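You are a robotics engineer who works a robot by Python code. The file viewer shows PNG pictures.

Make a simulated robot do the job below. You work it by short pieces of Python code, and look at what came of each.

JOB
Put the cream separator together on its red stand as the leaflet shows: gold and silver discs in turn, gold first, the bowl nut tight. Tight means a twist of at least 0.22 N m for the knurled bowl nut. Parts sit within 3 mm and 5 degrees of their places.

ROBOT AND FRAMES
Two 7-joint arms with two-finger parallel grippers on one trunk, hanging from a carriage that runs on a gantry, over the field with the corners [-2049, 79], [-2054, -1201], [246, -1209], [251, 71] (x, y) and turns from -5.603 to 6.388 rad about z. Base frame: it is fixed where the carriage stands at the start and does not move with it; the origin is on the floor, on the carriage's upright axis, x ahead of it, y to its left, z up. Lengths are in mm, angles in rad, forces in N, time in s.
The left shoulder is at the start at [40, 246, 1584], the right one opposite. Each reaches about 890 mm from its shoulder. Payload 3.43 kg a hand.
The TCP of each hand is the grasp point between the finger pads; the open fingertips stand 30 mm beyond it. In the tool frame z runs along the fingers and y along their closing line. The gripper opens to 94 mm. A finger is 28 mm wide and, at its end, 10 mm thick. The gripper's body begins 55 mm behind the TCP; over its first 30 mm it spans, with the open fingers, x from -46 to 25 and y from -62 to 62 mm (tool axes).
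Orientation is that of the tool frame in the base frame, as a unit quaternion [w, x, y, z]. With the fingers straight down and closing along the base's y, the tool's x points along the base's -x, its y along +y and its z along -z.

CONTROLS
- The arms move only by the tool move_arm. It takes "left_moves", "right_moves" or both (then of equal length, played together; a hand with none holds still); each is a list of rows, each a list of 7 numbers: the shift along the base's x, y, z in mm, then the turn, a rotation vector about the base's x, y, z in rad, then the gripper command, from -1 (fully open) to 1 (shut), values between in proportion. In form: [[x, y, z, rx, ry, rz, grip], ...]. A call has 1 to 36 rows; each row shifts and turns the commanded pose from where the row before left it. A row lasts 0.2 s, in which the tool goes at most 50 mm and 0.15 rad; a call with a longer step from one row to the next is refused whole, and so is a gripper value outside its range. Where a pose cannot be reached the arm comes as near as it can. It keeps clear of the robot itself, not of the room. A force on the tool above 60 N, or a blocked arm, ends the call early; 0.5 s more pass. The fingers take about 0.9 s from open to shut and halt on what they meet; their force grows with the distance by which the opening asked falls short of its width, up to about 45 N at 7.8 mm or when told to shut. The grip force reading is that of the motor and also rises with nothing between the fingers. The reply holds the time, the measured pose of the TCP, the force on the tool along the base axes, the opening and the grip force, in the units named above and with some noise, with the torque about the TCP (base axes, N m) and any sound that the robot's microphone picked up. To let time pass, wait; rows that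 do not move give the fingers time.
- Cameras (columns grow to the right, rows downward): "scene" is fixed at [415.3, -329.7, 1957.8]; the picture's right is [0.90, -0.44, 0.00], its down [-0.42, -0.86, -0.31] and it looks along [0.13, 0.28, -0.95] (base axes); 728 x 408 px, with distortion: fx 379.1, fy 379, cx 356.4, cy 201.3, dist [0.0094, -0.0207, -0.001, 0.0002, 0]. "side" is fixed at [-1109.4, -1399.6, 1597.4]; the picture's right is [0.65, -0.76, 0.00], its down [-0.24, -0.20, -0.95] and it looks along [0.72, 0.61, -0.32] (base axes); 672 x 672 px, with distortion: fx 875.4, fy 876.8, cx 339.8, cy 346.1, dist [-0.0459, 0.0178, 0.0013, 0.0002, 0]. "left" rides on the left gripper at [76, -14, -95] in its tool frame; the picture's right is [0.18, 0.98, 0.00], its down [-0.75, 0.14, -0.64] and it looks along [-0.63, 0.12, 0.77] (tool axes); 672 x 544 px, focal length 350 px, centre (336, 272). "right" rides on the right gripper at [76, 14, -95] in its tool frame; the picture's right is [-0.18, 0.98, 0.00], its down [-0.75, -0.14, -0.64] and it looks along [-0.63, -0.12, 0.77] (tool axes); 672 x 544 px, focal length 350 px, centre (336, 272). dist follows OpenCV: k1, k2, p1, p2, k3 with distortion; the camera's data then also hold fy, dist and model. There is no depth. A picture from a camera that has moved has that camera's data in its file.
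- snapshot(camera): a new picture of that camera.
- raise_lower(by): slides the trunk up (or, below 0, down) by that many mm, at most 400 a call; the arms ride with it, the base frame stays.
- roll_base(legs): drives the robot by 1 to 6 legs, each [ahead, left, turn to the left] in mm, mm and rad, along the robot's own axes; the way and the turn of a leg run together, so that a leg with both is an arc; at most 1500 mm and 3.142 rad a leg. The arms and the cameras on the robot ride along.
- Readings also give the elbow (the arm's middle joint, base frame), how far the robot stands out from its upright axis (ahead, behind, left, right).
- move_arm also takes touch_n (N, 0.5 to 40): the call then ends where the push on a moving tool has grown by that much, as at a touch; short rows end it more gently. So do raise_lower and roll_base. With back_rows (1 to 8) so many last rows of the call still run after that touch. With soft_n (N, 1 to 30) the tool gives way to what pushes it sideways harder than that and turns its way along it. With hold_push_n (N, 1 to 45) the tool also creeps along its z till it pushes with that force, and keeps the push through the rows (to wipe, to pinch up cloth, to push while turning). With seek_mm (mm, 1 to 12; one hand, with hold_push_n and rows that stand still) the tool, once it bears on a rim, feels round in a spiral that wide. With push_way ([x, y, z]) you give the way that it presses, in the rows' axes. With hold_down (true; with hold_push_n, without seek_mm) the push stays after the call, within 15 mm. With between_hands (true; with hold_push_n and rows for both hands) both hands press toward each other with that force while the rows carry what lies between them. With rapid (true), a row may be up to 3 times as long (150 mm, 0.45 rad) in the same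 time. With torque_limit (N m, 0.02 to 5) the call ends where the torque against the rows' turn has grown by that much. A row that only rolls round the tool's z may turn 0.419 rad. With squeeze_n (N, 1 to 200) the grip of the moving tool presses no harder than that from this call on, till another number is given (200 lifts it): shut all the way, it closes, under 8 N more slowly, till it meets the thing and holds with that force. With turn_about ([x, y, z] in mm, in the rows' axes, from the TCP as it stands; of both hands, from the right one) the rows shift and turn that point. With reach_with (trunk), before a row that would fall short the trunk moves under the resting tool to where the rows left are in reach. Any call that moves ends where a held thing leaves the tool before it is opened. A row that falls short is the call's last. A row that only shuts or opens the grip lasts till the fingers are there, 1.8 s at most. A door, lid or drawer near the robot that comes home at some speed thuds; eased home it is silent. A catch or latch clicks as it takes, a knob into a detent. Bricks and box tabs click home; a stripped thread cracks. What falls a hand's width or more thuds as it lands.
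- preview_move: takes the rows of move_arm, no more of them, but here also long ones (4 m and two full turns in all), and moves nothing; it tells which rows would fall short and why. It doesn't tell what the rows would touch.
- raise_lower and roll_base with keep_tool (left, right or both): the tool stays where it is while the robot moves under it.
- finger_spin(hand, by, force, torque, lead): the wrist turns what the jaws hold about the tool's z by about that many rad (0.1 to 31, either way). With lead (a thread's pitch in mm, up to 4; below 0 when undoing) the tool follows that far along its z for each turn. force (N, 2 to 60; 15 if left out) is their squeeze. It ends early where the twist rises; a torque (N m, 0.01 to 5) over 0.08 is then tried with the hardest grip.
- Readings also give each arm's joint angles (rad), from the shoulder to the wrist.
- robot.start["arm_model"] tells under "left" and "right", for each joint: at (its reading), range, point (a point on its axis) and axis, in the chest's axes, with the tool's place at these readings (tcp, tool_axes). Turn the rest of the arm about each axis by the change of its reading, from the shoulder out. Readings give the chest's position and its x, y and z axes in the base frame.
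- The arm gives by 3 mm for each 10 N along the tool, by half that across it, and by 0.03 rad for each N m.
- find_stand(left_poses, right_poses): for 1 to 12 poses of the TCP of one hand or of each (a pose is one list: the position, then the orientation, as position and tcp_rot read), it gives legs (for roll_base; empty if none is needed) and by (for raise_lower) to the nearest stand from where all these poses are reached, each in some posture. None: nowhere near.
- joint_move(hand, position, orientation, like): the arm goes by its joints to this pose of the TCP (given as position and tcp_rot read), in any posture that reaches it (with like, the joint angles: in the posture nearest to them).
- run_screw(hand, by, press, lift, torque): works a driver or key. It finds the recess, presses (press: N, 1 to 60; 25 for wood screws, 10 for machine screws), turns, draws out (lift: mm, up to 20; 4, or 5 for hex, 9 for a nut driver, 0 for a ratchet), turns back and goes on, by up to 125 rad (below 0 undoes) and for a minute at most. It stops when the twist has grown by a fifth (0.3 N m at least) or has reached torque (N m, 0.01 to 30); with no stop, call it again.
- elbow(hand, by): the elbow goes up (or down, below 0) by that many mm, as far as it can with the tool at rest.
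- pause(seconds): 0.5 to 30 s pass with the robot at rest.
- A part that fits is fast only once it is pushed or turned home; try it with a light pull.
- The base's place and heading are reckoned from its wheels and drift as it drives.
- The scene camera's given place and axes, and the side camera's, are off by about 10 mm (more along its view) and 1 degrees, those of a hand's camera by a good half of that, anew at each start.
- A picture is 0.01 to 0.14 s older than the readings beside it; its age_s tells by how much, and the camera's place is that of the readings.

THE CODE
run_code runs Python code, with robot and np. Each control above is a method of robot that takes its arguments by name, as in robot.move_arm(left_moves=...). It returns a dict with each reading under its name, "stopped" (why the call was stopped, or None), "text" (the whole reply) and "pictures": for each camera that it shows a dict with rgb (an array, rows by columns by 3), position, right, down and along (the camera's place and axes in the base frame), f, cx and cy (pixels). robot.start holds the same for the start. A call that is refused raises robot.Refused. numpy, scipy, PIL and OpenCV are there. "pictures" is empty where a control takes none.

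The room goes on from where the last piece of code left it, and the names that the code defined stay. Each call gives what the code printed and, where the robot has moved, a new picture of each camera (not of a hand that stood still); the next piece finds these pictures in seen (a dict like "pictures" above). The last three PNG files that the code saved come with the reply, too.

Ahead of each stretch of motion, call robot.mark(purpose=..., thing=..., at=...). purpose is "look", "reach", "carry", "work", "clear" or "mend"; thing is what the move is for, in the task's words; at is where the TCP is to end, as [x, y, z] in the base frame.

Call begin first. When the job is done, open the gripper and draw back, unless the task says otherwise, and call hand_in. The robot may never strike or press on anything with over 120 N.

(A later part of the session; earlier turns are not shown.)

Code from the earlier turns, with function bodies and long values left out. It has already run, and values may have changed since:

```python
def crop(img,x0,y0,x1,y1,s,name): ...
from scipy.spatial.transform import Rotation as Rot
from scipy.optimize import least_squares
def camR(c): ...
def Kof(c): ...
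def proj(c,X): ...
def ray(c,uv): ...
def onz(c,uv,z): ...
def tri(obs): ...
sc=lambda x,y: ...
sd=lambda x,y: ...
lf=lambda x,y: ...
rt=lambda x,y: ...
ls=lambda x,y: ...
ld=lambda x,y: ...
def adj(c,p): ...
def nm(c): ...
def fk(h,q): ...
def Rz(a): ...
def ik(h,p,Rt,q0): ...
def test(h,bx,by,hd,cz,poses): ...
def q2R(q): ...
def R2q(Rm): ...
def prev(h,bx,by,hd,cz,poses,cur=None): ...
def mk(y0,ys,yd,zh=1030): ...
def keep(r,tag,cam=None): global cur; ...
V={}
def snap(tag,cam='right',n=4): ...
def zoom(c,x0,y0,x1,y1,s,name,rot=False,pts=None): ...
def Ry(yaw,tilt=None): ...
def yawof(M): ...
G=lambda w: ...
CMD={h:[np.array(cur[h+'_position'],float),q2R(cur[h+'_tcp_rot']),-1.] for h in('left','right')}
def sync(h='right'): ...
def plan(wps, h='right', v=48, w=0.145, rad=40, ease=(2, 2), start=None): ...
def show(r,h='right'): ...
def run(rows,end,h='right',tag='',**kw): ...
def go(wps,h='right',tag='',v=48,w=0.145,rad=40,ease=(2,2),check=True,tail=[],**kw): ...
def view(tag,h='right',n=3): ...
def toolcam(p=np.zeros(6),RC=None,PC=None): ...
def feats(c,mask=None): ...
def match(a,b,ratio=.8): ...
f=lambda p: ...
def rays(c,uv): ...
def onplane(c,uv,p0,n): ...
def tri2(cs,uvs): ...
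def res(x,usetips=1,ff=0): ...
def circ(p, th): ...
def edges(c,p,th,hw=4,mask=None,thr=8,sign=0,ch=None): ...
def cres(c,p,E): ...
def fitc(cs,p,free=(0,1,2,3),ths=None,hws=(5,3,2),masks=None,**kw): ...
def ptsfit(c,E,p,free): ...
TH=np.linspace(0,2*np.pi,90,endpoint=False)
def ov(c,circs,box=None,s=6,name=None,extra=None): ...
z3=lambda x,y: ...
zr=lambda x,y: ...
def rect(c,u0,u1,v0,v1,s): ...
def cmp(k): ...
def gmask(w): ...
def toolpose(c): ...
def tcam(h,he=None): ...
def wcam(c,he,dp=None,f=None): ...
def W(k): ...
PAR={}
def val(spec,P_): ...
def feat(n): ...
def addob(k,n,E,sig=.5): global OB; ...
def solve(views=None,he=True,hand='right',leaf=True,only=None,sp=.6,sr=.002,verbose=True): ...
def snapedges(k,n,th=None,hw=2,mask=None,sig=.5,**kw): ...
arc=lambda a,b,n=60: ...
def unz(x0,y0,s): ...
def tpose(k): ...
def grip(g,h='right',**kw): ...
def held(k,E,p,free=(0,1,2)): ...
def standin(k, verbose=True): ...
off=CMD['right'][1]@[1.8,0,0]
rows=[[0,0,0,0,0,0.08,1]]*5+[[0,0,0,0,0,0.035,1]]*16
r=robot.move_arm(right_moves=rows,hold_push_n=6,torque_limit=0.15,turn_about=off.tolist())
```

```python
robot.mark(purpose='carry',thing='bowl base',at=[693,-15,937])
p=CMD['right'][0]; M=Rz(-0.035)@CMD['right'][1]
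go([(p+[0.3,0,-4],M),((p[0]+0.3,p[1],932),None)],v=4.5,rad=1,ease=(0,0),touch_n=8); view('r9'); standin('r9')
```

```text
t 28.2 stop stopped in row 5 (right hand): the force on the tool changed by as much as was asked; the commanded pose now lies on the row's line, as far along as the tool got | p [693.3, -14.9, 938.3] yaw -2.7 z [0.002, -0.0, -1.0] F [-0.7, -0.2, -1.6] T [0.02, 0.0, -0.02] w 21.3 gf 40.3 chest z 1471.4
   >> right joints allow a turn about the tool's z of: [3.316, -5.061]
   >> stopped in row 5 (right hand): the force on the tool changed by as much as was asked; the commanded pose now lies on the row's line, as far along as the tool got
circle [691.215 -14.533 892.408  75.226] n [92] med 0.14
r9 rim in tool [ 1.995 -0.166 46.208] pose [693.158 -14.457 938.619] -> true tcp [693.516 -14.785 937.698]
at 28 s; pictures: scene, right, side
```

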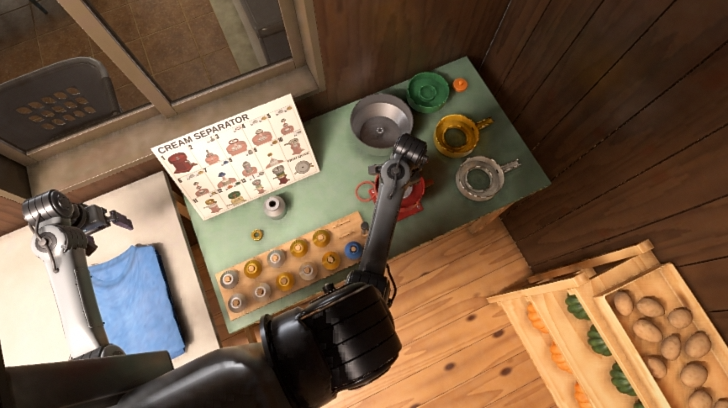

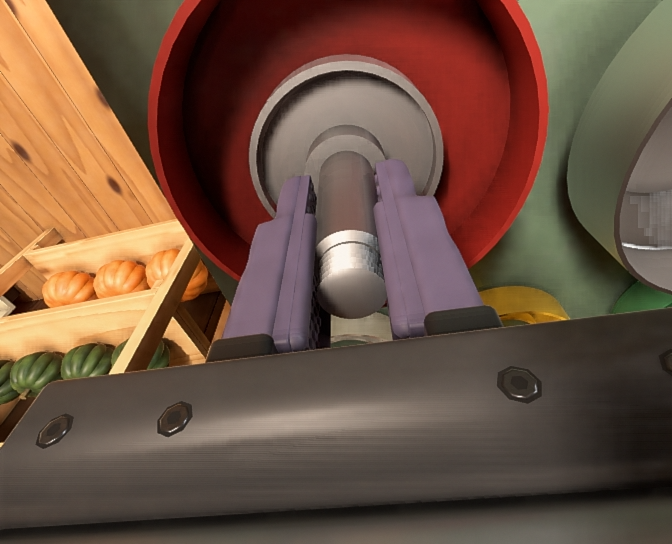

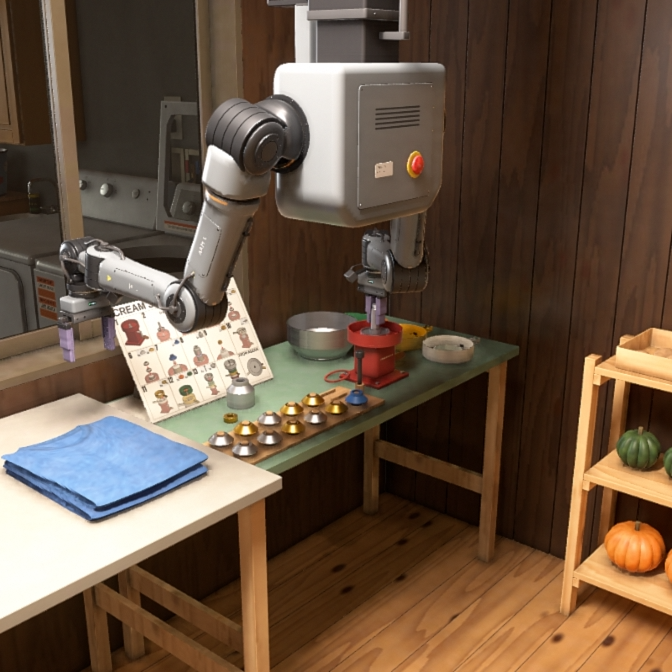

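```python
robot.mark(purpose='clear',thing='bowl base',at=[693,-15,1005])
grip(G(45))
g=feat('ringo'); nr=Rot.from_rotvec([g[4],g[5],0]).apply([0,0,1.]); Mr=Ry(-35.5,[g[4],g[5],0]); pg=g[:3]+nr*25.5
robot.mark(purpose='reach',thing='rubber ring',at=(pg+nr*25).tolist())
p=CMD['right'][0]
go([((p[0],p[1],1012),None,G(70)),((610,55,1005),Ry(-25,[g[4]*.6,g[5]*.6,0]),G(86)),(pg+nr*150,Mr,G(86)),(pg+nr*25,None)],rad=[22,40,40],ease=(1,3)); view('r10'); cmp('r10')
ov(W('r10'),[feat('ringo'),feat('ringi')],name='a.png',s=5)
```

```text
t 29.2 stop None | p [693.3, -14.9, 938.4] yaw -2.7 z [0.002, -0.0, -1.0] F [0.1, 0.1, 0.0] T [-0.01, -0.02, 0.02] w 45.6 gf 0.0 chest z 1471.6
   >> right joints allow a turn about the tool's z of: [3.316, -5.061]
t 31.9 stop None | p [603.0, 63.0, 807.6] yaw -35.7 z [0.207, -0.146, -0.967] F [0.5, -0.3, -0.4] T [-0.03, 0.03, 0.0] w 86.1 gf 0.0 chest z 1471.6
   >> right joints allow a turn about the tool's z of: [3.665, -6.283]
r10 cam-pose [603.325  63.794 806.765] cmd-cam [-0.933 -1.906  1.629] read-cam [-0.325 -0.794  0.835] rot cmd-cam [-1.823  1.446  3.588] rot read-cam [-0.63  -0.122  0.328]
at 32 s; pictures: scene, right, side, a.png
```

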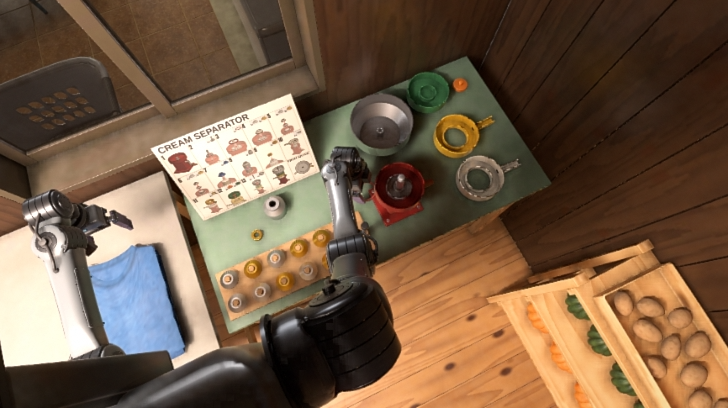

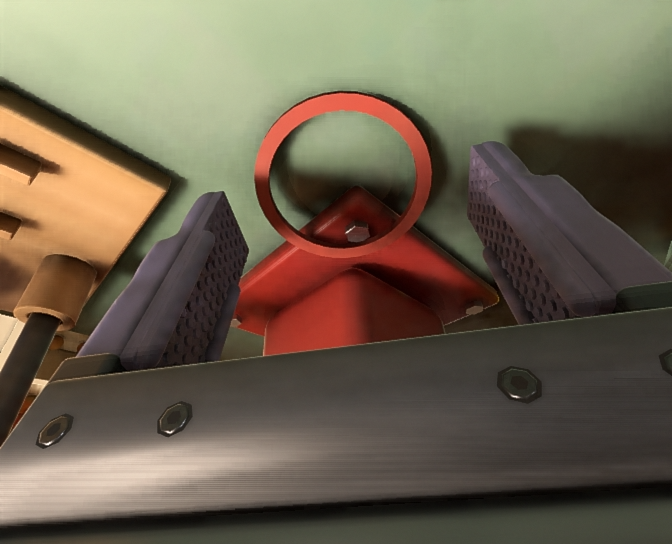

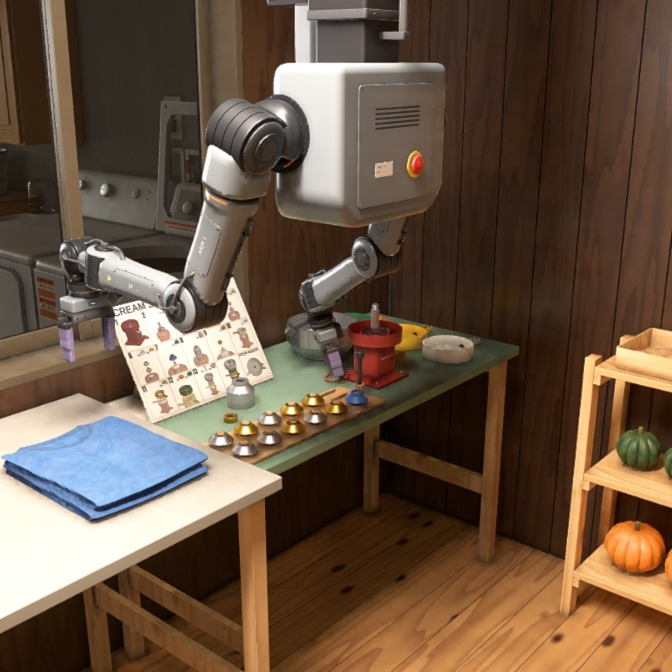

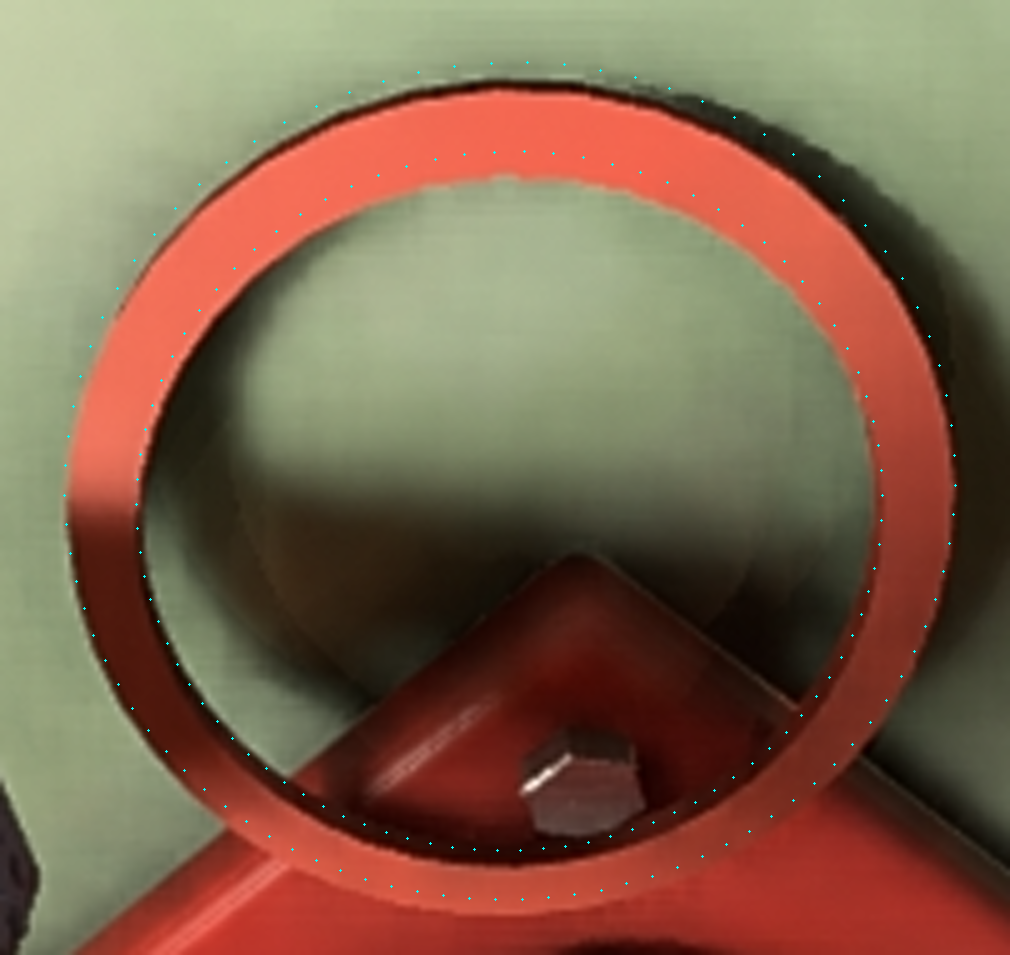

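```python
def lastbox(c,circs):
    Q=np.vstack([proj(c,circ(np.array(p,float),TH)) for p in circs]); return int(max(0,Q[:,0].min()-12)),int(max(0,Q[:,1].min()-12))
u=unz(*lastbox(W('r10'),[feat('ringo'),feat('ringi')]),5)
addob('r10','ringo',u((515,90),(250,172),(68,500),(150,742),(330,876),(500,914),(750,845),(955,490),(850,225)))
addob('r10','ringi',u((515,177),(300,240),(141,510),(220,730),(500,868),(750,787),(877,490),(790,285)))
addob('r10','bolt2',u((583,795)))
solve(verbose=0)
print(snapedges('r10','ringo',ch=(1,-1,0),sign=-1,hw=1.5,thr=5),snapedges('r10','ringi',ch=(1,-1,0),sign=1,hw=1.5,thr=5,th=arc(60,230,80)))
solve(verbose=1)
pt,Rt=tpose('r10'); g=feat('ringo'); nr=Rot.from_rotvec([g[4],g[5],0]).apply([0,0,1.]); print('ring in tool',Rt.T@(g[:3]-pt),Rt.T@nr); cmp('r10')
low=g.copy(); low[:3]-=3*nr; lowi=feat('ringi'); lowi[:3]-=3*nr
ov(W('r10'),[feat('ringo'),feat('ringi'),low,lowi],name='a.png',s=6)
ov(W('r4'),[feat('ringo'),feat('ringi'),low,lowi],name='b.png',s=7)
```

```text
88 80
b1x=634.9(0.8) b1y=-70.6(0.7) b2x=635.6(1.1) b2y=40.7(0.7) b2z=763.5(1.3) bri=37.3(0.2) bro=40.2(0.2) bx=470.1(0.5) by=99.2(0.5) bz=760.5(1.2) cr=13.9(0.2) cz=868.8(1.8) gri=30.4(0.2) gro=36.3(0.2) gtx=-0.148(0.01) gty=-0.207(0.01) gx=613.3(0.9) gy=53.9(0.6) gz=760.1(1.2) hr=17.0(0.1) hz0=754.9(1.3) hz1=766.4(1.2) lcx=503.5(0.8) lcy=190.7(1.1) lcz=750.6(1.5) lf0=-0.007(0.00) lf1=1.048(0.00) lf2=-5.6(1.3) sfz=865.8(1.9) shz=822.7(1.1) sri=71.9(0.6) sro=75.2(0.7) stz=895.3(1.7) sx=691.3(0.9) sy=-15.0(0.6) sz=892.1(1.7) tr=10.9(0.1)
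HE [-12.661  -6.418   9.816] [0.093 0.171 0.394] [0.446 0.457 0.696]
  dp r1 [-0.   0.1  0.1 -1.1  0.2 -0.2]
  dp r10 [-0.4  0.4 -0.2  0.2 -0.   0.1]
  dp r2 [ 0.2 -0.3  0.2 -0.4  0.5 -0.1]
  dp r3 [ 0.5 -0.8 -0.   0.3 -0.7  0.2]
  dp r4 [-0.5  0.7  0.1  0.5 -0.  -0.2]
  dp r5 [ 0.1 -0.2 -0.4 -0.4 -0.2 -0.3]
  dp r6 [-0.   0.2  0.2  0.5  0.2 -0. ]
  dp r7 [ 0.1 -0.1  0.1 -0.7  0.   0. ]
ring in tool [-2.21  -2.48  48.595] [-0.001  0.003 -1.   ]
r10 cam-pose [602.903  64.187 806.523] cmd-cam [-0.511 -2.299  1.87 ] read-cam [ 0.097 -1.187  1.077] rot cmd-cam [-1.985  1.482  3.512] rot read-cam [-0.792 -0.085  0.252]
at 32 s; pictures: a.png, b.png
```

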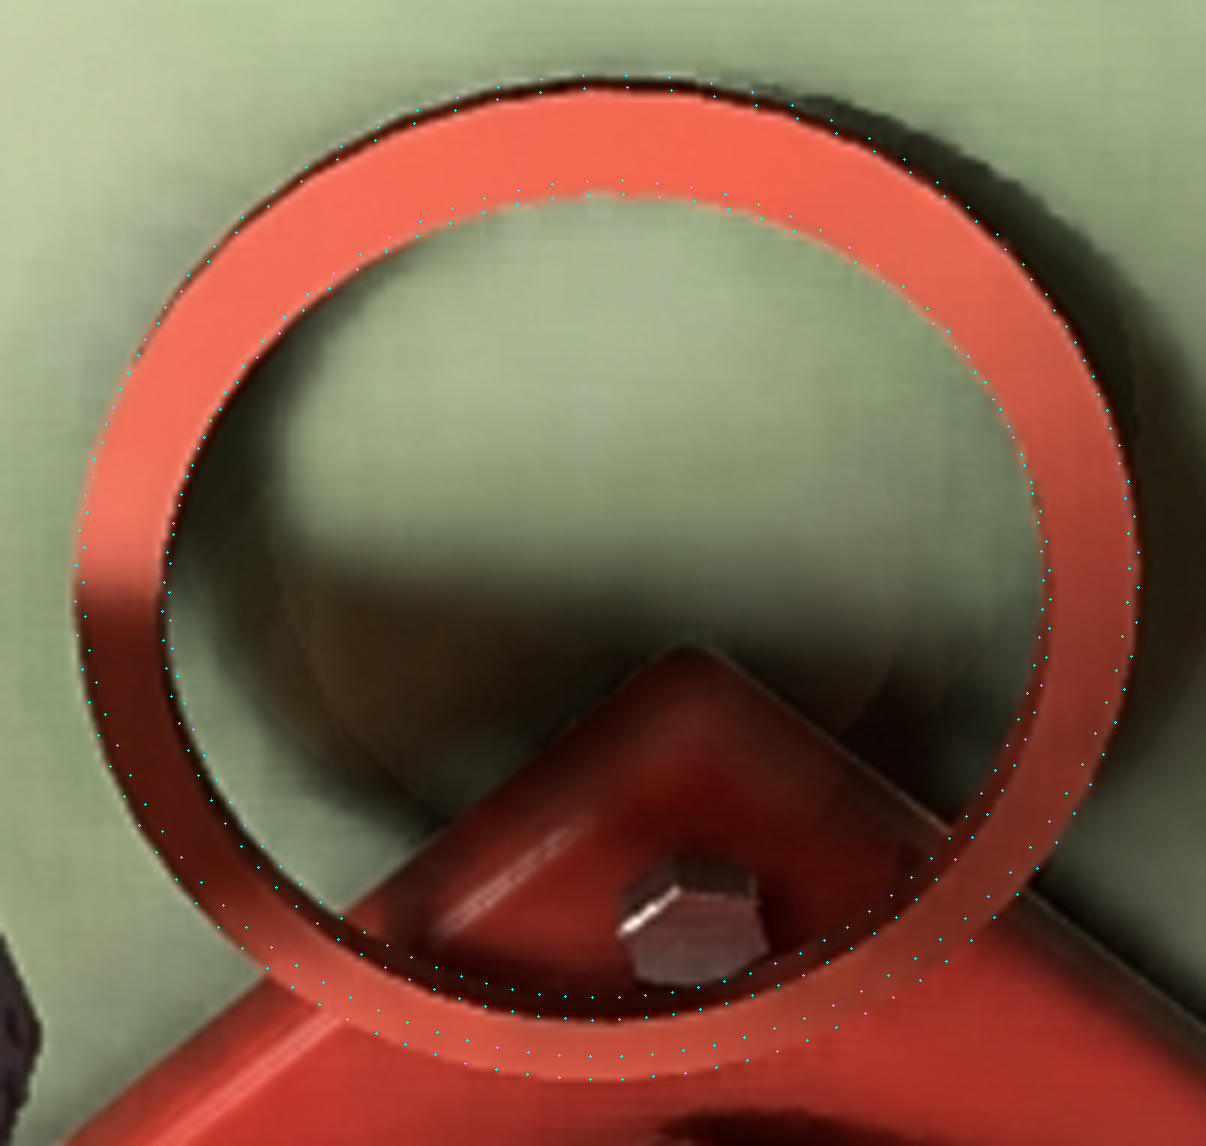

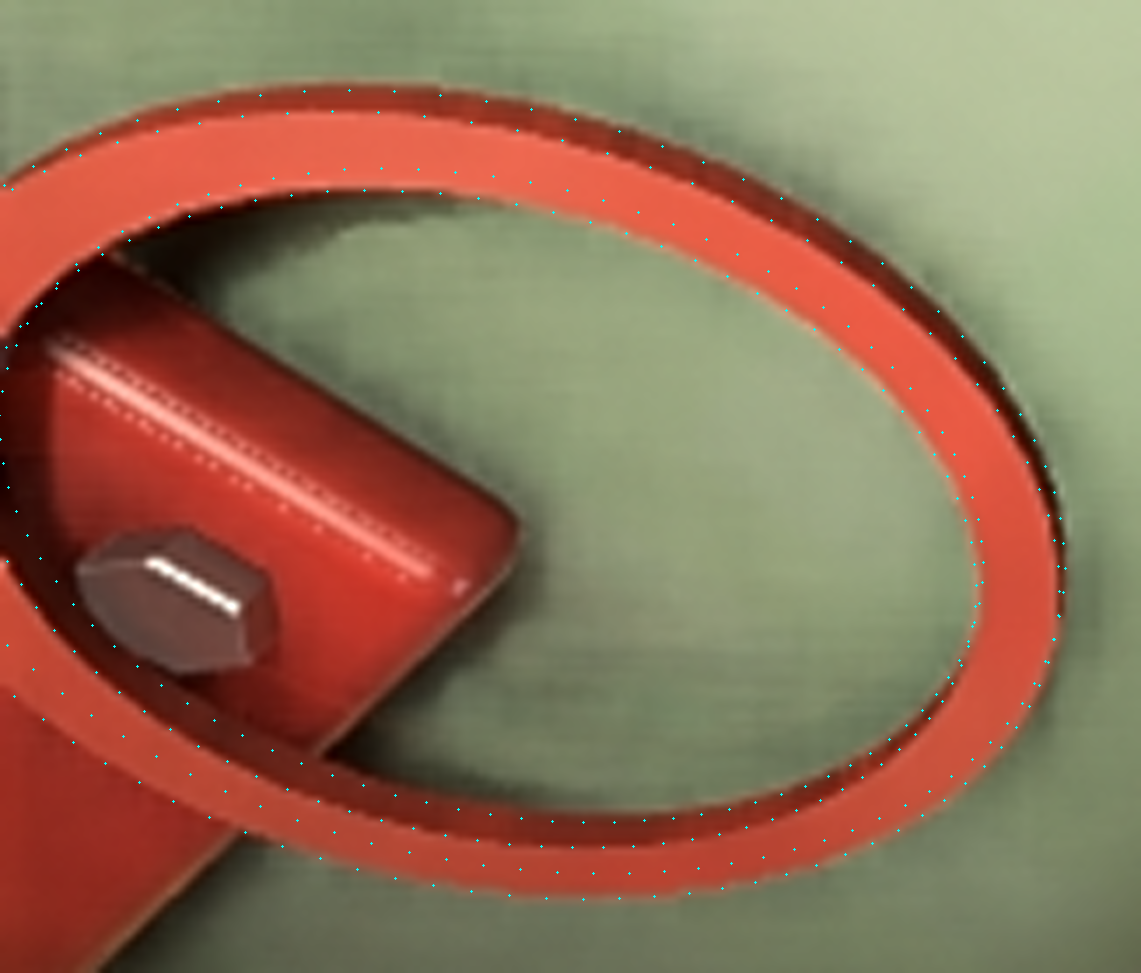

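```python
def ringin(k,p0,tilt=(0,0),hws=(5,2.5,1.5),free=(0,1,2)):
    c=dict(tcam('right')); c['rgb']=V[k]['rgb']; m=gmask(V[k]['w']); p=np.array([*p0,36.3,*tilt],float); free=list(free)
    for hw in hws:
        pi_=p.copy();pi_[3]=30.4
        Eo=edges(c,p,np.linspace(0,2*np.pi,120),hw,m,ch=(1,-1,0),sign=-1,thr=5); Ei=edges(c,pi_,np.linspace(0,2*np.pi,120),hw,m,ch=(1,-1,0),sign=1,thr=5)
        def f(x):
            q=p.copy();q[free]=x;qi=q.copy();qi[3]=30.4; return np.r_[cres(c,q,Eo),cres(c,qi,Ei)]
        s=least_squares(f,p[free],loss='cauchy',f_scale=.4);p[free]=s.x
    pi_=p.copy();pi_[3]=30.4
    print(k,'ring in tool',p,len(Eo),len(Ei),np.median(np.abs(s.fun))); ov(c,[p,pi_],name='a.png',s=5); return p
robot.mark(purpose='reach',thing='rubber ring',at=[608,58,785])
d=Rt@np.array([-2.2,-2.5,22.6]); p=CMD['right'][0]
go([(p+Rt@np.array([-2.2,-2.5,10]),None,G(82)),(p+d,None)],v=10,rad=4,ease=(0,2)); view('r11'); cmp('r11'); q=ringin('r11',[0,0,26])
```

```text
t 32.9 stop None | p [607.8, 54.2, 786.5] yaw -35.8 z [0.203, -0.147, -0.968] F [0.4, 0.5, -0.2] T [0.0, 0.0, -0.01] w 82.0 gf 0.0 chest z 1471.6
   >> right joints allow a turn about the tool's z of: [3.491, -6.283]
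r11 cam-pose [608.038  54.601 785.922] cmd-cam [-0.696  0.731  1.156] read-cam [-0.238 -0.401  0.578] rot cmd-cam [-0.774 -3.514  5.199] rot read-cam [-0.021 -0.776 -0.347]
r11 ring in tool [ 2.315  1.743 25.46  36.3    0.     0.   ] 78 97 0.22206483336236277
at 33 s; pictures: scene, right, side, a.png
```

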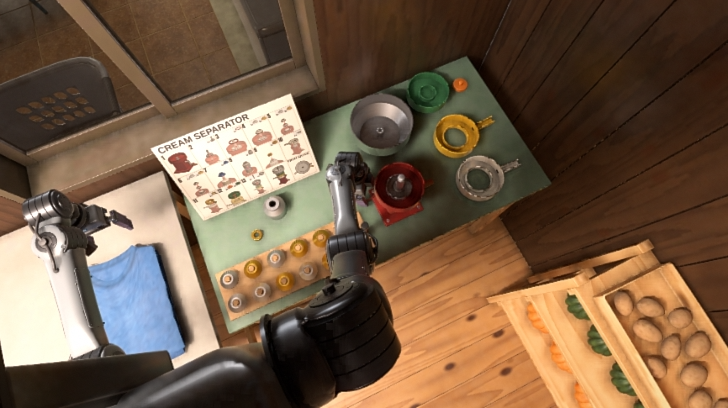

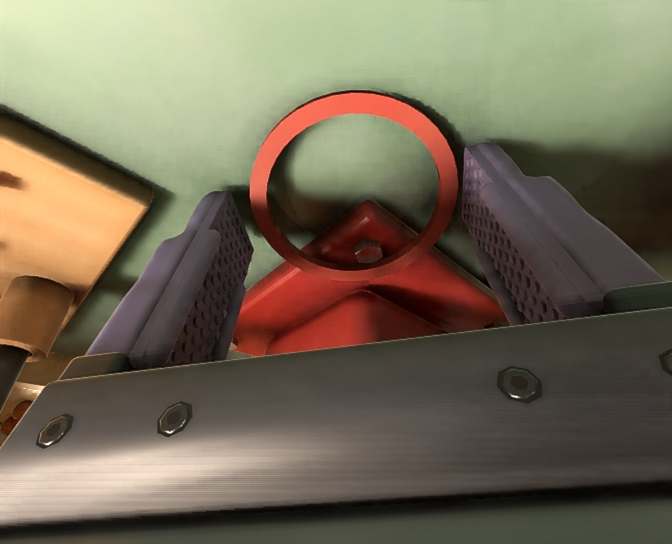

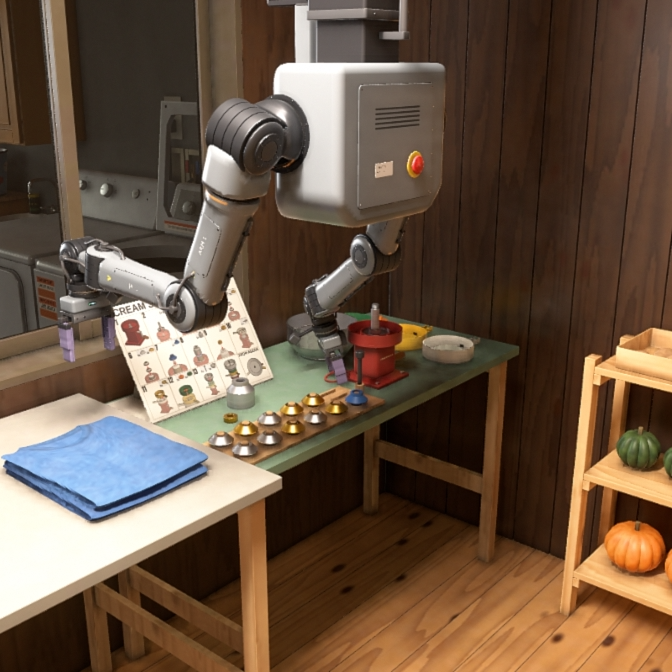

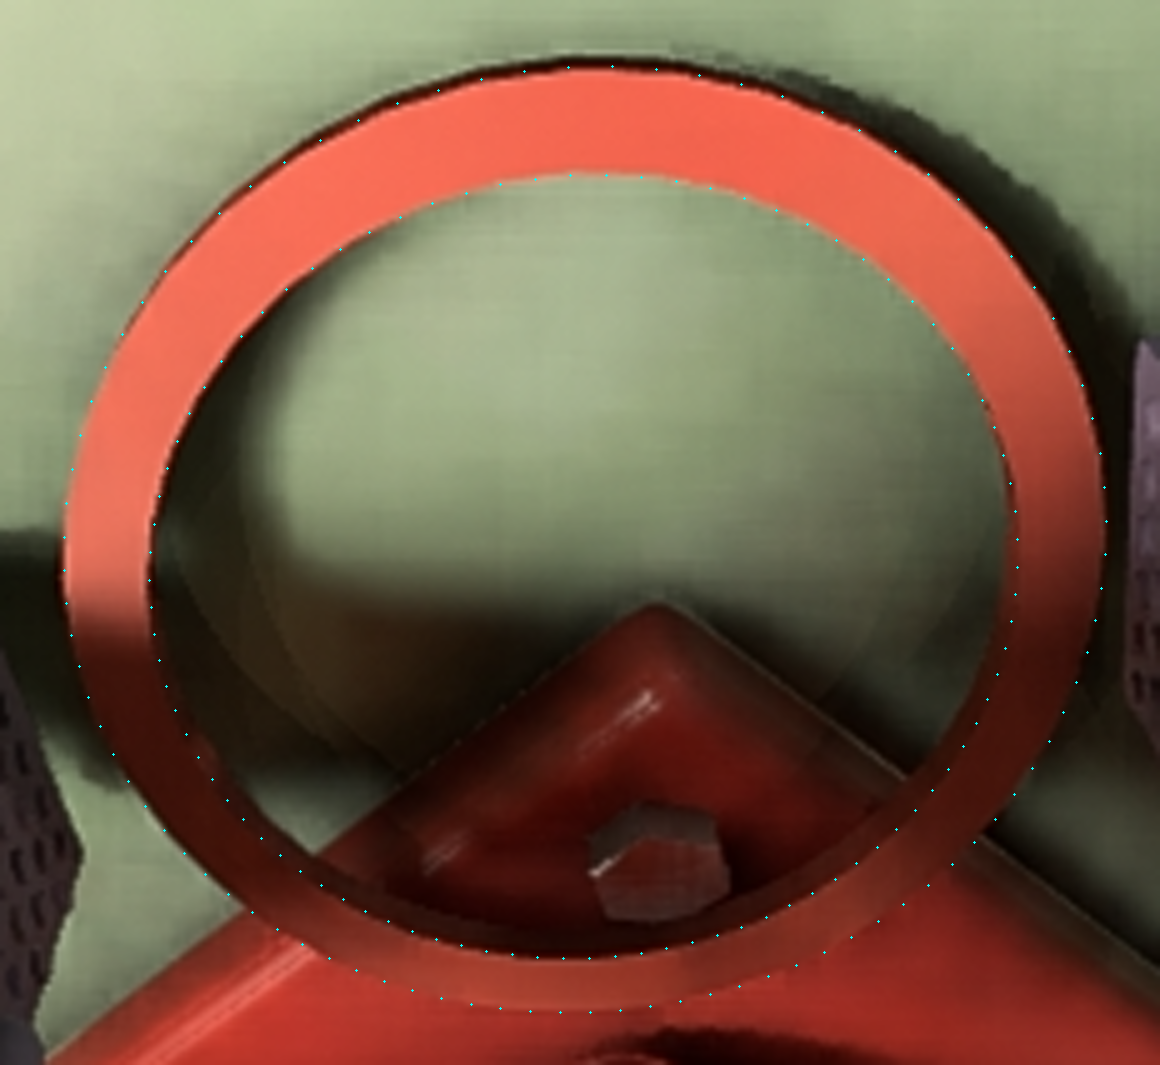

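```python
grip(1,squeeze_n=7); view('r12'); q=ringin('r12',[2.3,0,25.5]); q=ringin('r12',q[:3],free=(0,1,2,4,5))
```

```text
t 34.5 stop None | p [608.0, 54.2, 786.6] yaw -35.8 z [0.203, -0.145, -0.968] F [-0.2, 1.0, -0.1] T [-0.03, 0.0, 0.02] w 71.2 gf 9.2 chest z 1471.6
   >> right joints allow a turn about the tool's z of: [3.491, -6.283]
r12 ring in tool [ 1.932 -0.187 25.507 36.3    0.     0.   ] 56 94 0.17585257514322533
r12 ring in tool [ 1.901 -0.187 25.591 36.3    0.007 -0.003] 55 95 0.18595954408196683
at 35 s; pictures: scene, right, side, a.png
```

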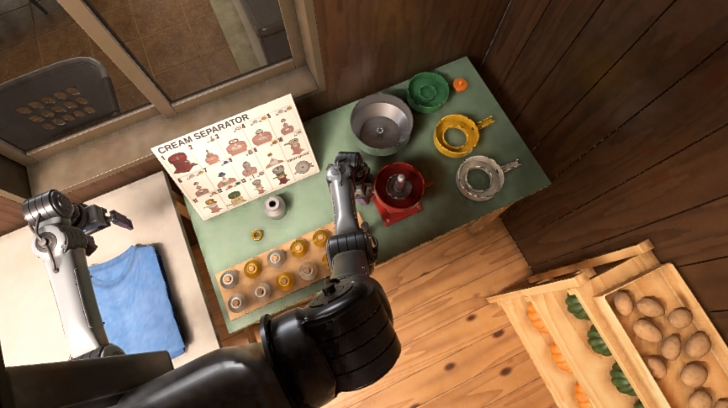

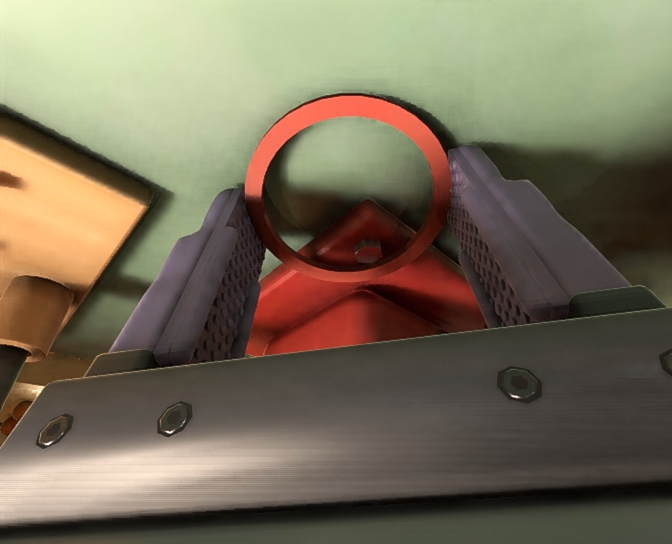

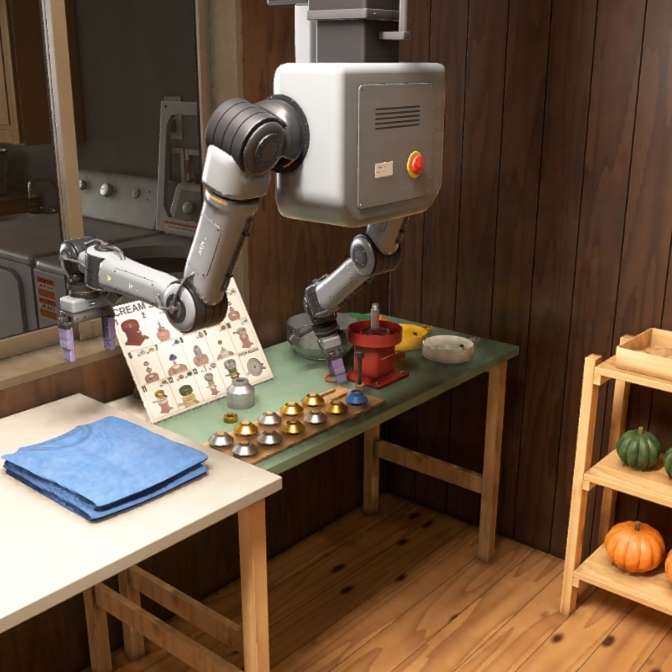

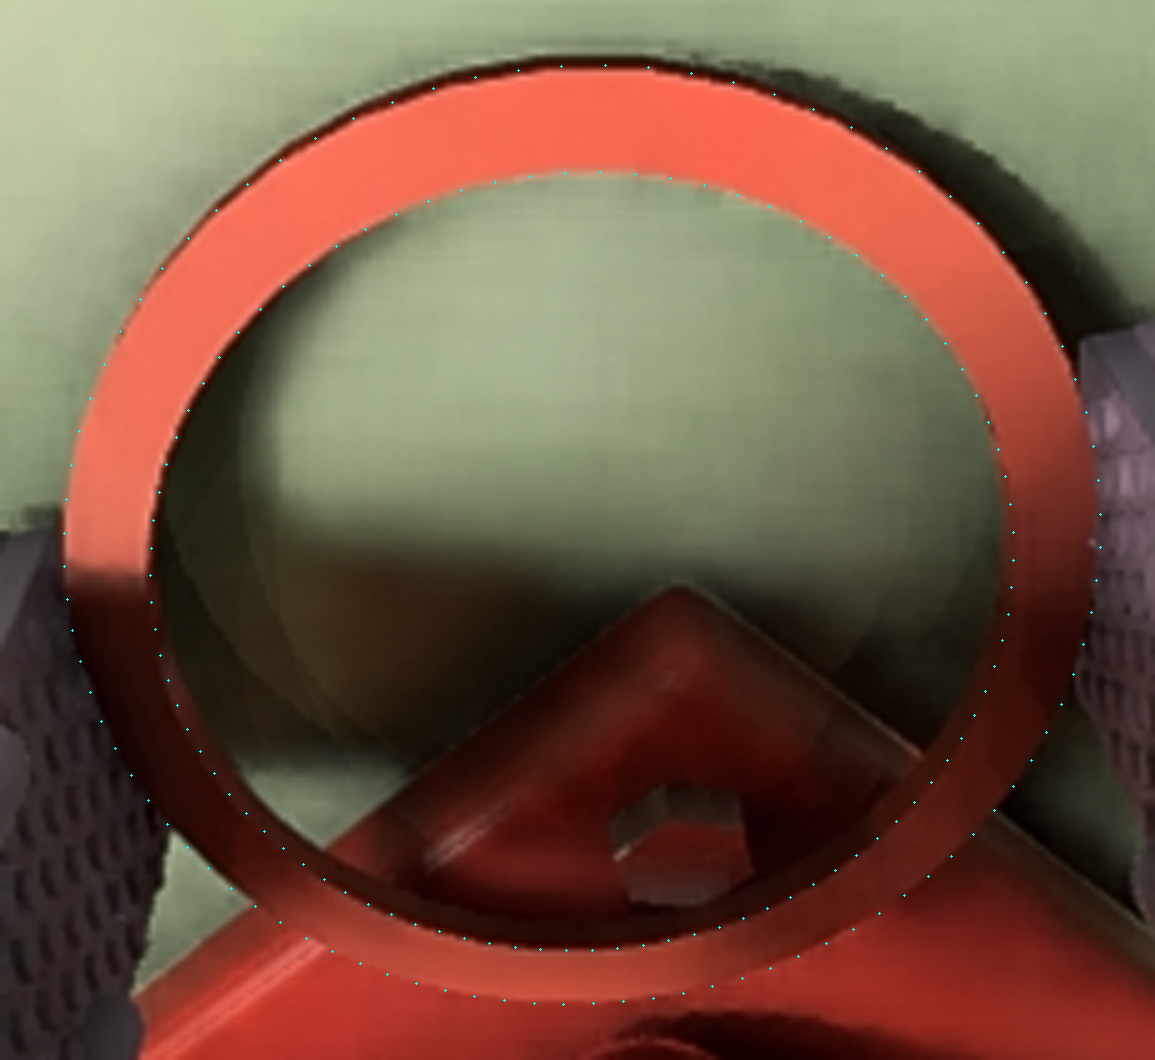

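```python
SA=np.array([PAR['sx'],PAR['sy']])
def over(yaw,off,z): 
    M=Ry(yaw); o=M@np.array([off[0],off[1],0]); return np.array([SA[0]-o[0],SA[1]-o[1],z])
robot.mark(purpose='carry',thing='rubber ring',at=over(-10,(1.9,0),912).tolist())
p=CMD['right'][0]; e=np.array([0.6,0.4,0.8])
go([(p+nr*140,None),((612,45,1012),Ry(-22,[g[4]*.4,g[5]*.4,0])),(over(-10,(1.9,-.2),1008)+e,Ry(-10)),(over(-10,(1.9,-.2),922)+e,None)],rad=[40,35,18],v=42,ease=(3,4)); view('r13'); cmp('r13')
q=ringin('r13',[1.9,0,25.5],free=(0,1,2,4,5)); zoom(V['r13'],210,60,490,330,4.5,'b.png')
```

```text
t 37.7 stop None | p [696.7, -14.9, 922.1] yaw -10.4 z [-0.004, -0.002, -1.0] F [0.3, 0.2, -0.7] T [0.03, 0.02, -0.01] w 71.2 gf 9.0 chest z 1471.8
   >> right joints allow a turn about the tool's z of: [4.538, -6.109]
r13 cam-pose [696.304 -14.448 921.56 ] cmd-cam [-2.493 -0.293  1.24 ] read-cam [ 0.396 -0.452  0.54 ] rot cmd-cam [ 1.316 -3.515  8.129] rot read-cam [-0.324  0.645  0.437]
r13 ring in tool [ 2.008 -0.322 25.284 36.3    0.01  -0.011] 41 70 0.24488956560722686
at 38 s; pictures: scene, right, side, a.png, b.png
```

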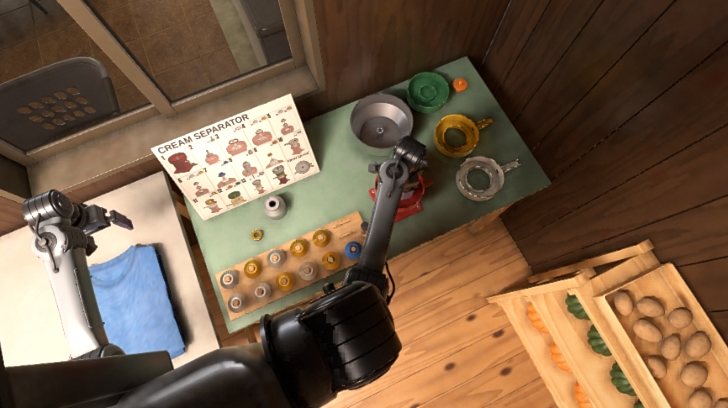

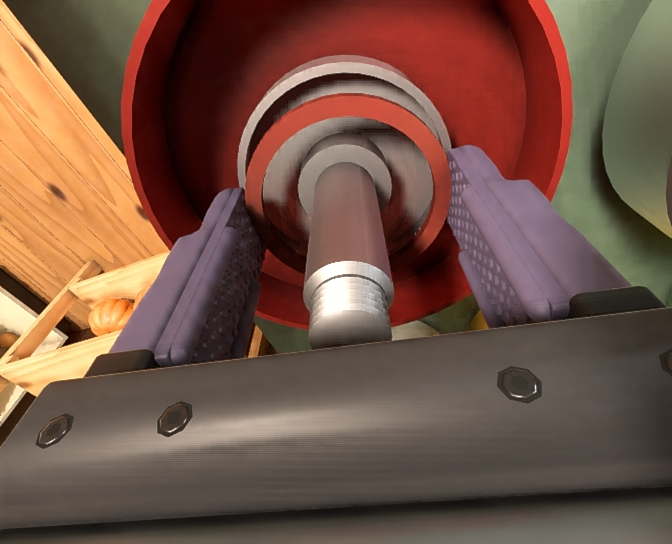

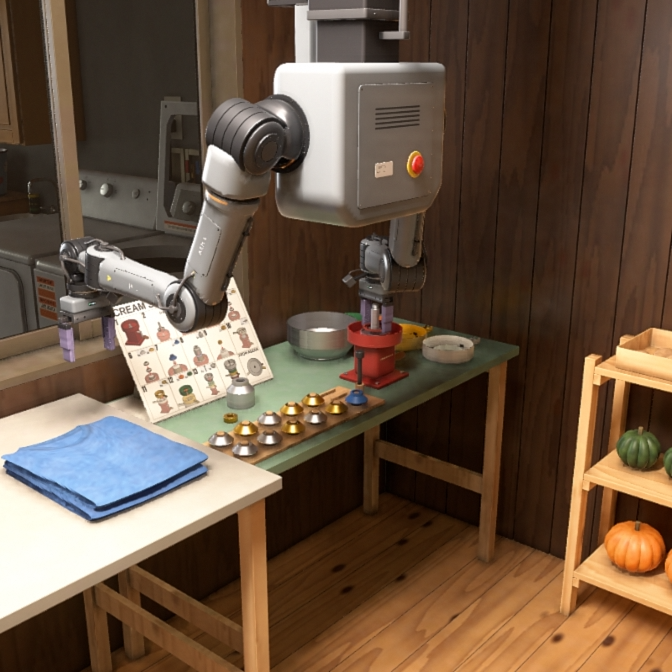

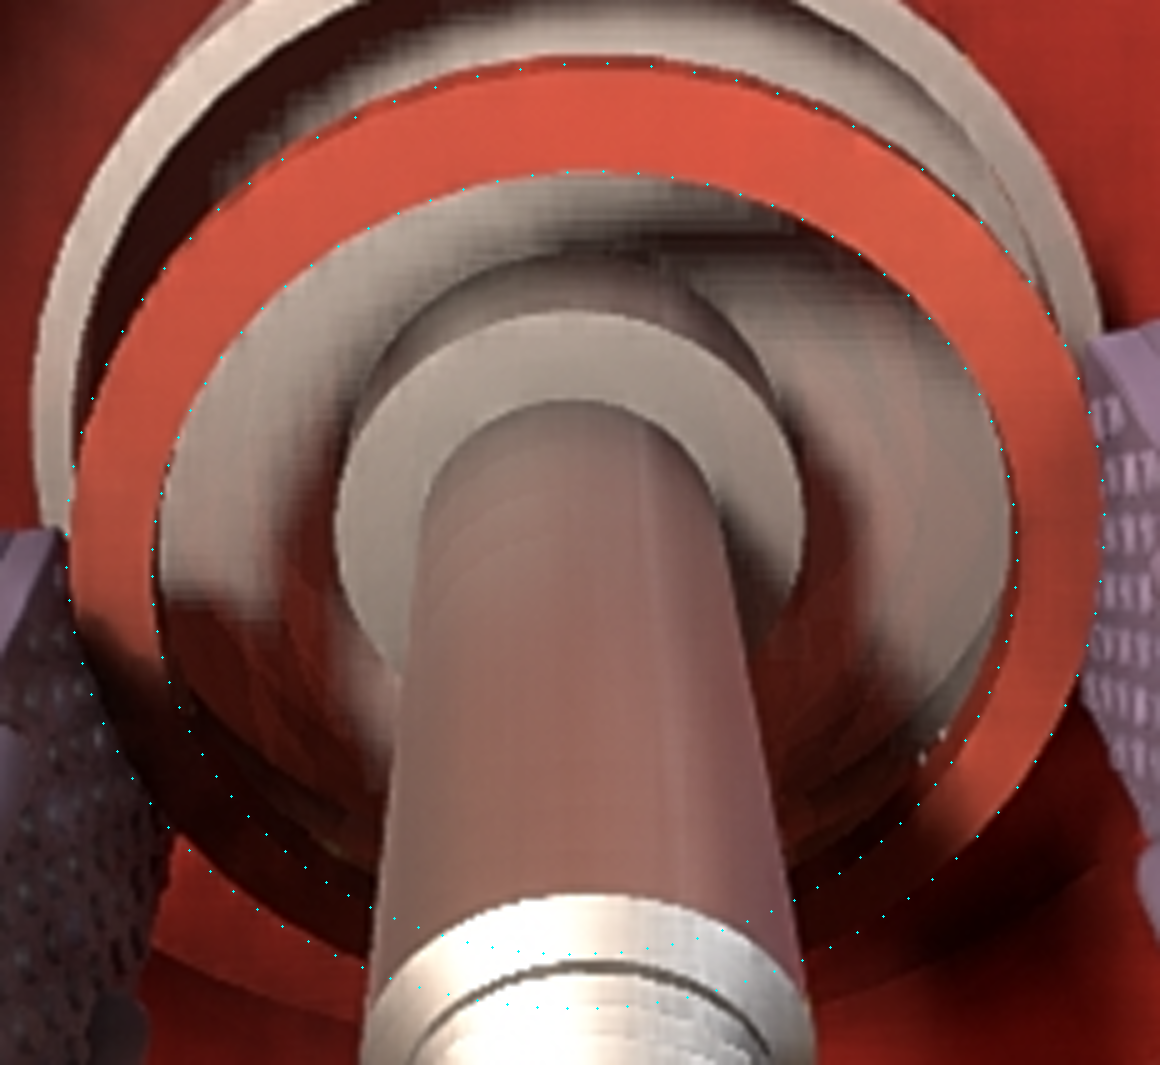

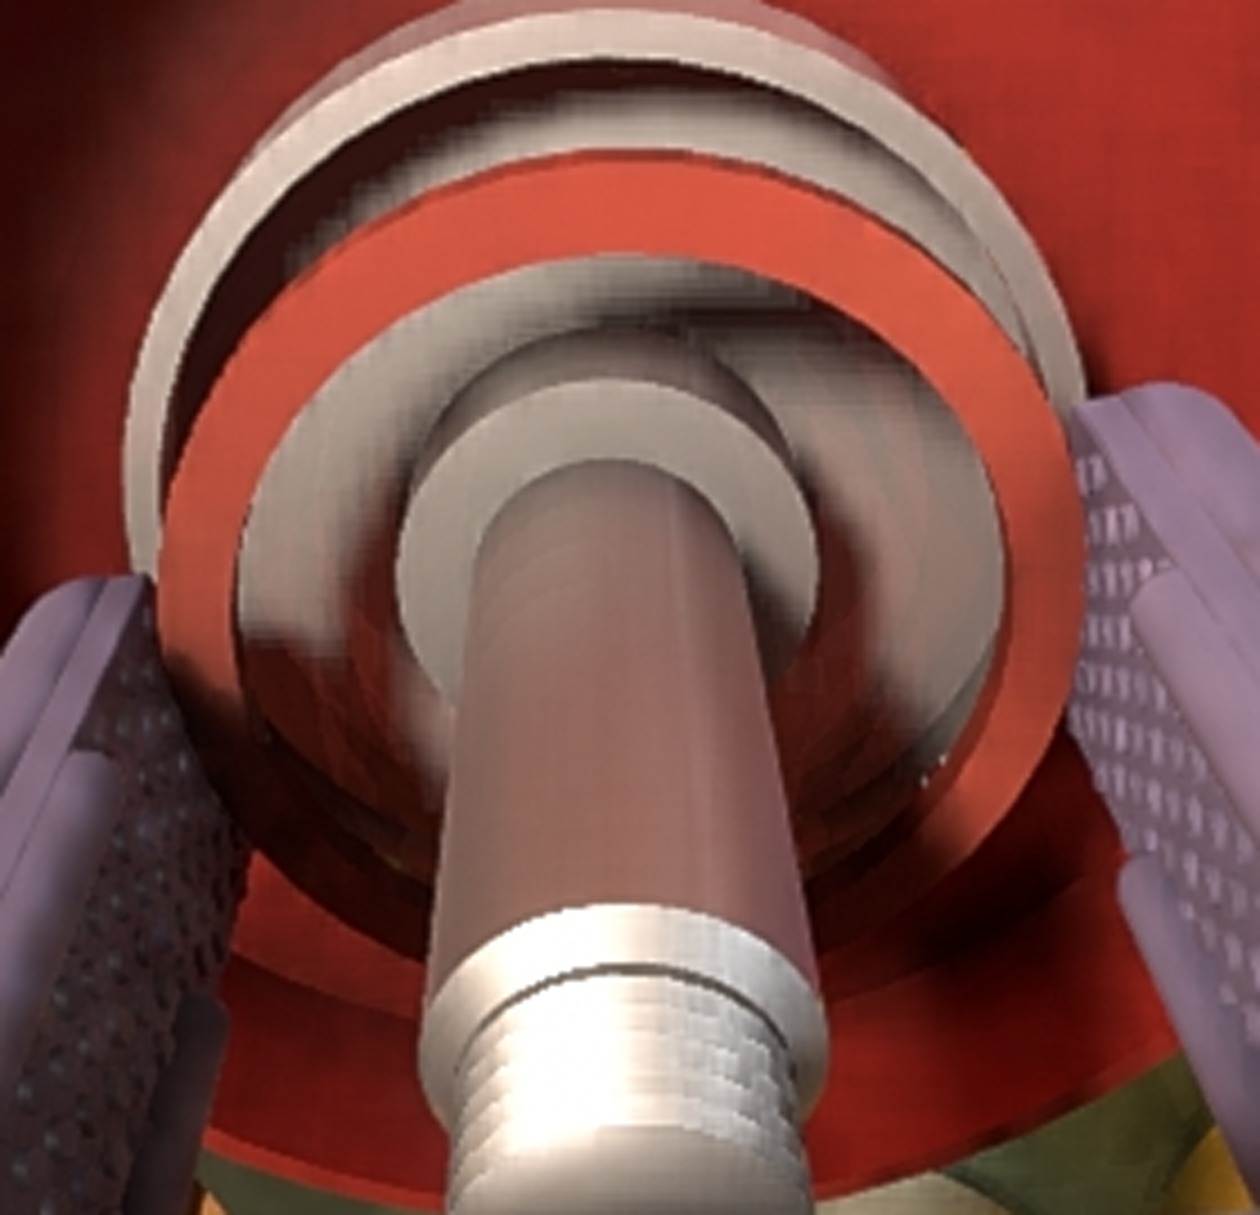

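```python
def multifit(k,model,p0,hws=(5,2.5,1.5),free=(0,1,2),name='a.png',s=4,mask=None,box=None,tilt=None):
    # model: list of (dz, r, arc(rel. to camera side, deg), kwargs); upright in the world; p0 world xyz
    c=W(k); m=gmask(V[k]['w']) if mask is None else mask; y=yawof(tpose(k)[1])+180; p=np.array(p0,float); free=list(free)
    def C(p,dz,r):
        if len(p)==3: return np.array([p[0],p[1],p[2]+dz,r])
        n=Rot.from_rotvec([p[3],p[4],0]).apply([0,0,1.]); return np.r_[p[:3]+n*dz,r,p[3],p[4]]
    for hw in hws:
        Es=[edges(c,C(p,dz,r),np.concatenate([arc(y+a,y+b,max(6,int(abs(b-a)/3))) for a,b in A]),hw,m,**kw) for dz,r,A,kw in model]
        def f(x):
            q=p.copy();q[free]=x; return np.concatenate([cres(c,C(q,dz,r),E) for (dz,r,A,kw),E in zip(model,Es)])
        so=least_squares(f,p[free],loss='cauchy',f_scale=.4);p[free]=so.x
    pt,Rt=tpose(k)
    print(k,'fit',p,'in tool',Rt.T@(p[:3]-pt),'n',[len(E) for E in Es],'res',[round(float(np.median(cres(c,C(p,dz,r),E))),2) if len(E) else None for (dz,r,A,kw),E in zip(model,Es)],'med %.2f'%np.median(np.abs(so.fun)))
    if name: ov(c,[C(p,dz,r) for dz,r,A,kw in model],name=name,s=s,box=box)
    return p
BASEM=[(0,40.2,[(45,90),(-90,-45)],dict(ch=(0,1,0),sign=-1,thr=5)),(0,37.3,[(-65,35)],dict(ch=(0,1,0),sign=1,thr=5)),(5.9,17,[(-100,100)],dict(ch=(0,1,0),sign=-1,thr=3)),(5.9,10.9,[(-60,60)],dict(ch=(0,1,0),sign=1,thr=2)),(62.2,10.9,[(-60,60)],dict(ch=(0,1,0),sign=-1,thr=5))]
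pb=multifit('r13',BASEM,[*SA,881.7]); 
pb2=multifit('r13',BASEM[:4],pb,name=None)
standin('r13')
```

```text
r13 fit [691.638 -14.469 882.624] in tool [ 4.459 -0.793 38.952] n [22, 33, 66, 40, 40] res [-0.18, 0.24, -0.19, -0.0, -0.05] med 0.14
r13 fit [691.594 -14.466 882.81 ] in tool [ 4.503 -0.798 38.767] n [22, 33, 66, 40] res [-0.06, 0.29, -0.22, -0.06] med 0.14
circle [691.418 -14.407 892.082  75.182] n [61] med 0.16
r13 rim in tool [ 4.717 -0.79  29.495] pose [696.304 -14.448 921.56 ] -> true tcp [696.191 -15.05  921.587]
at 38 s; pictures: a.png
```

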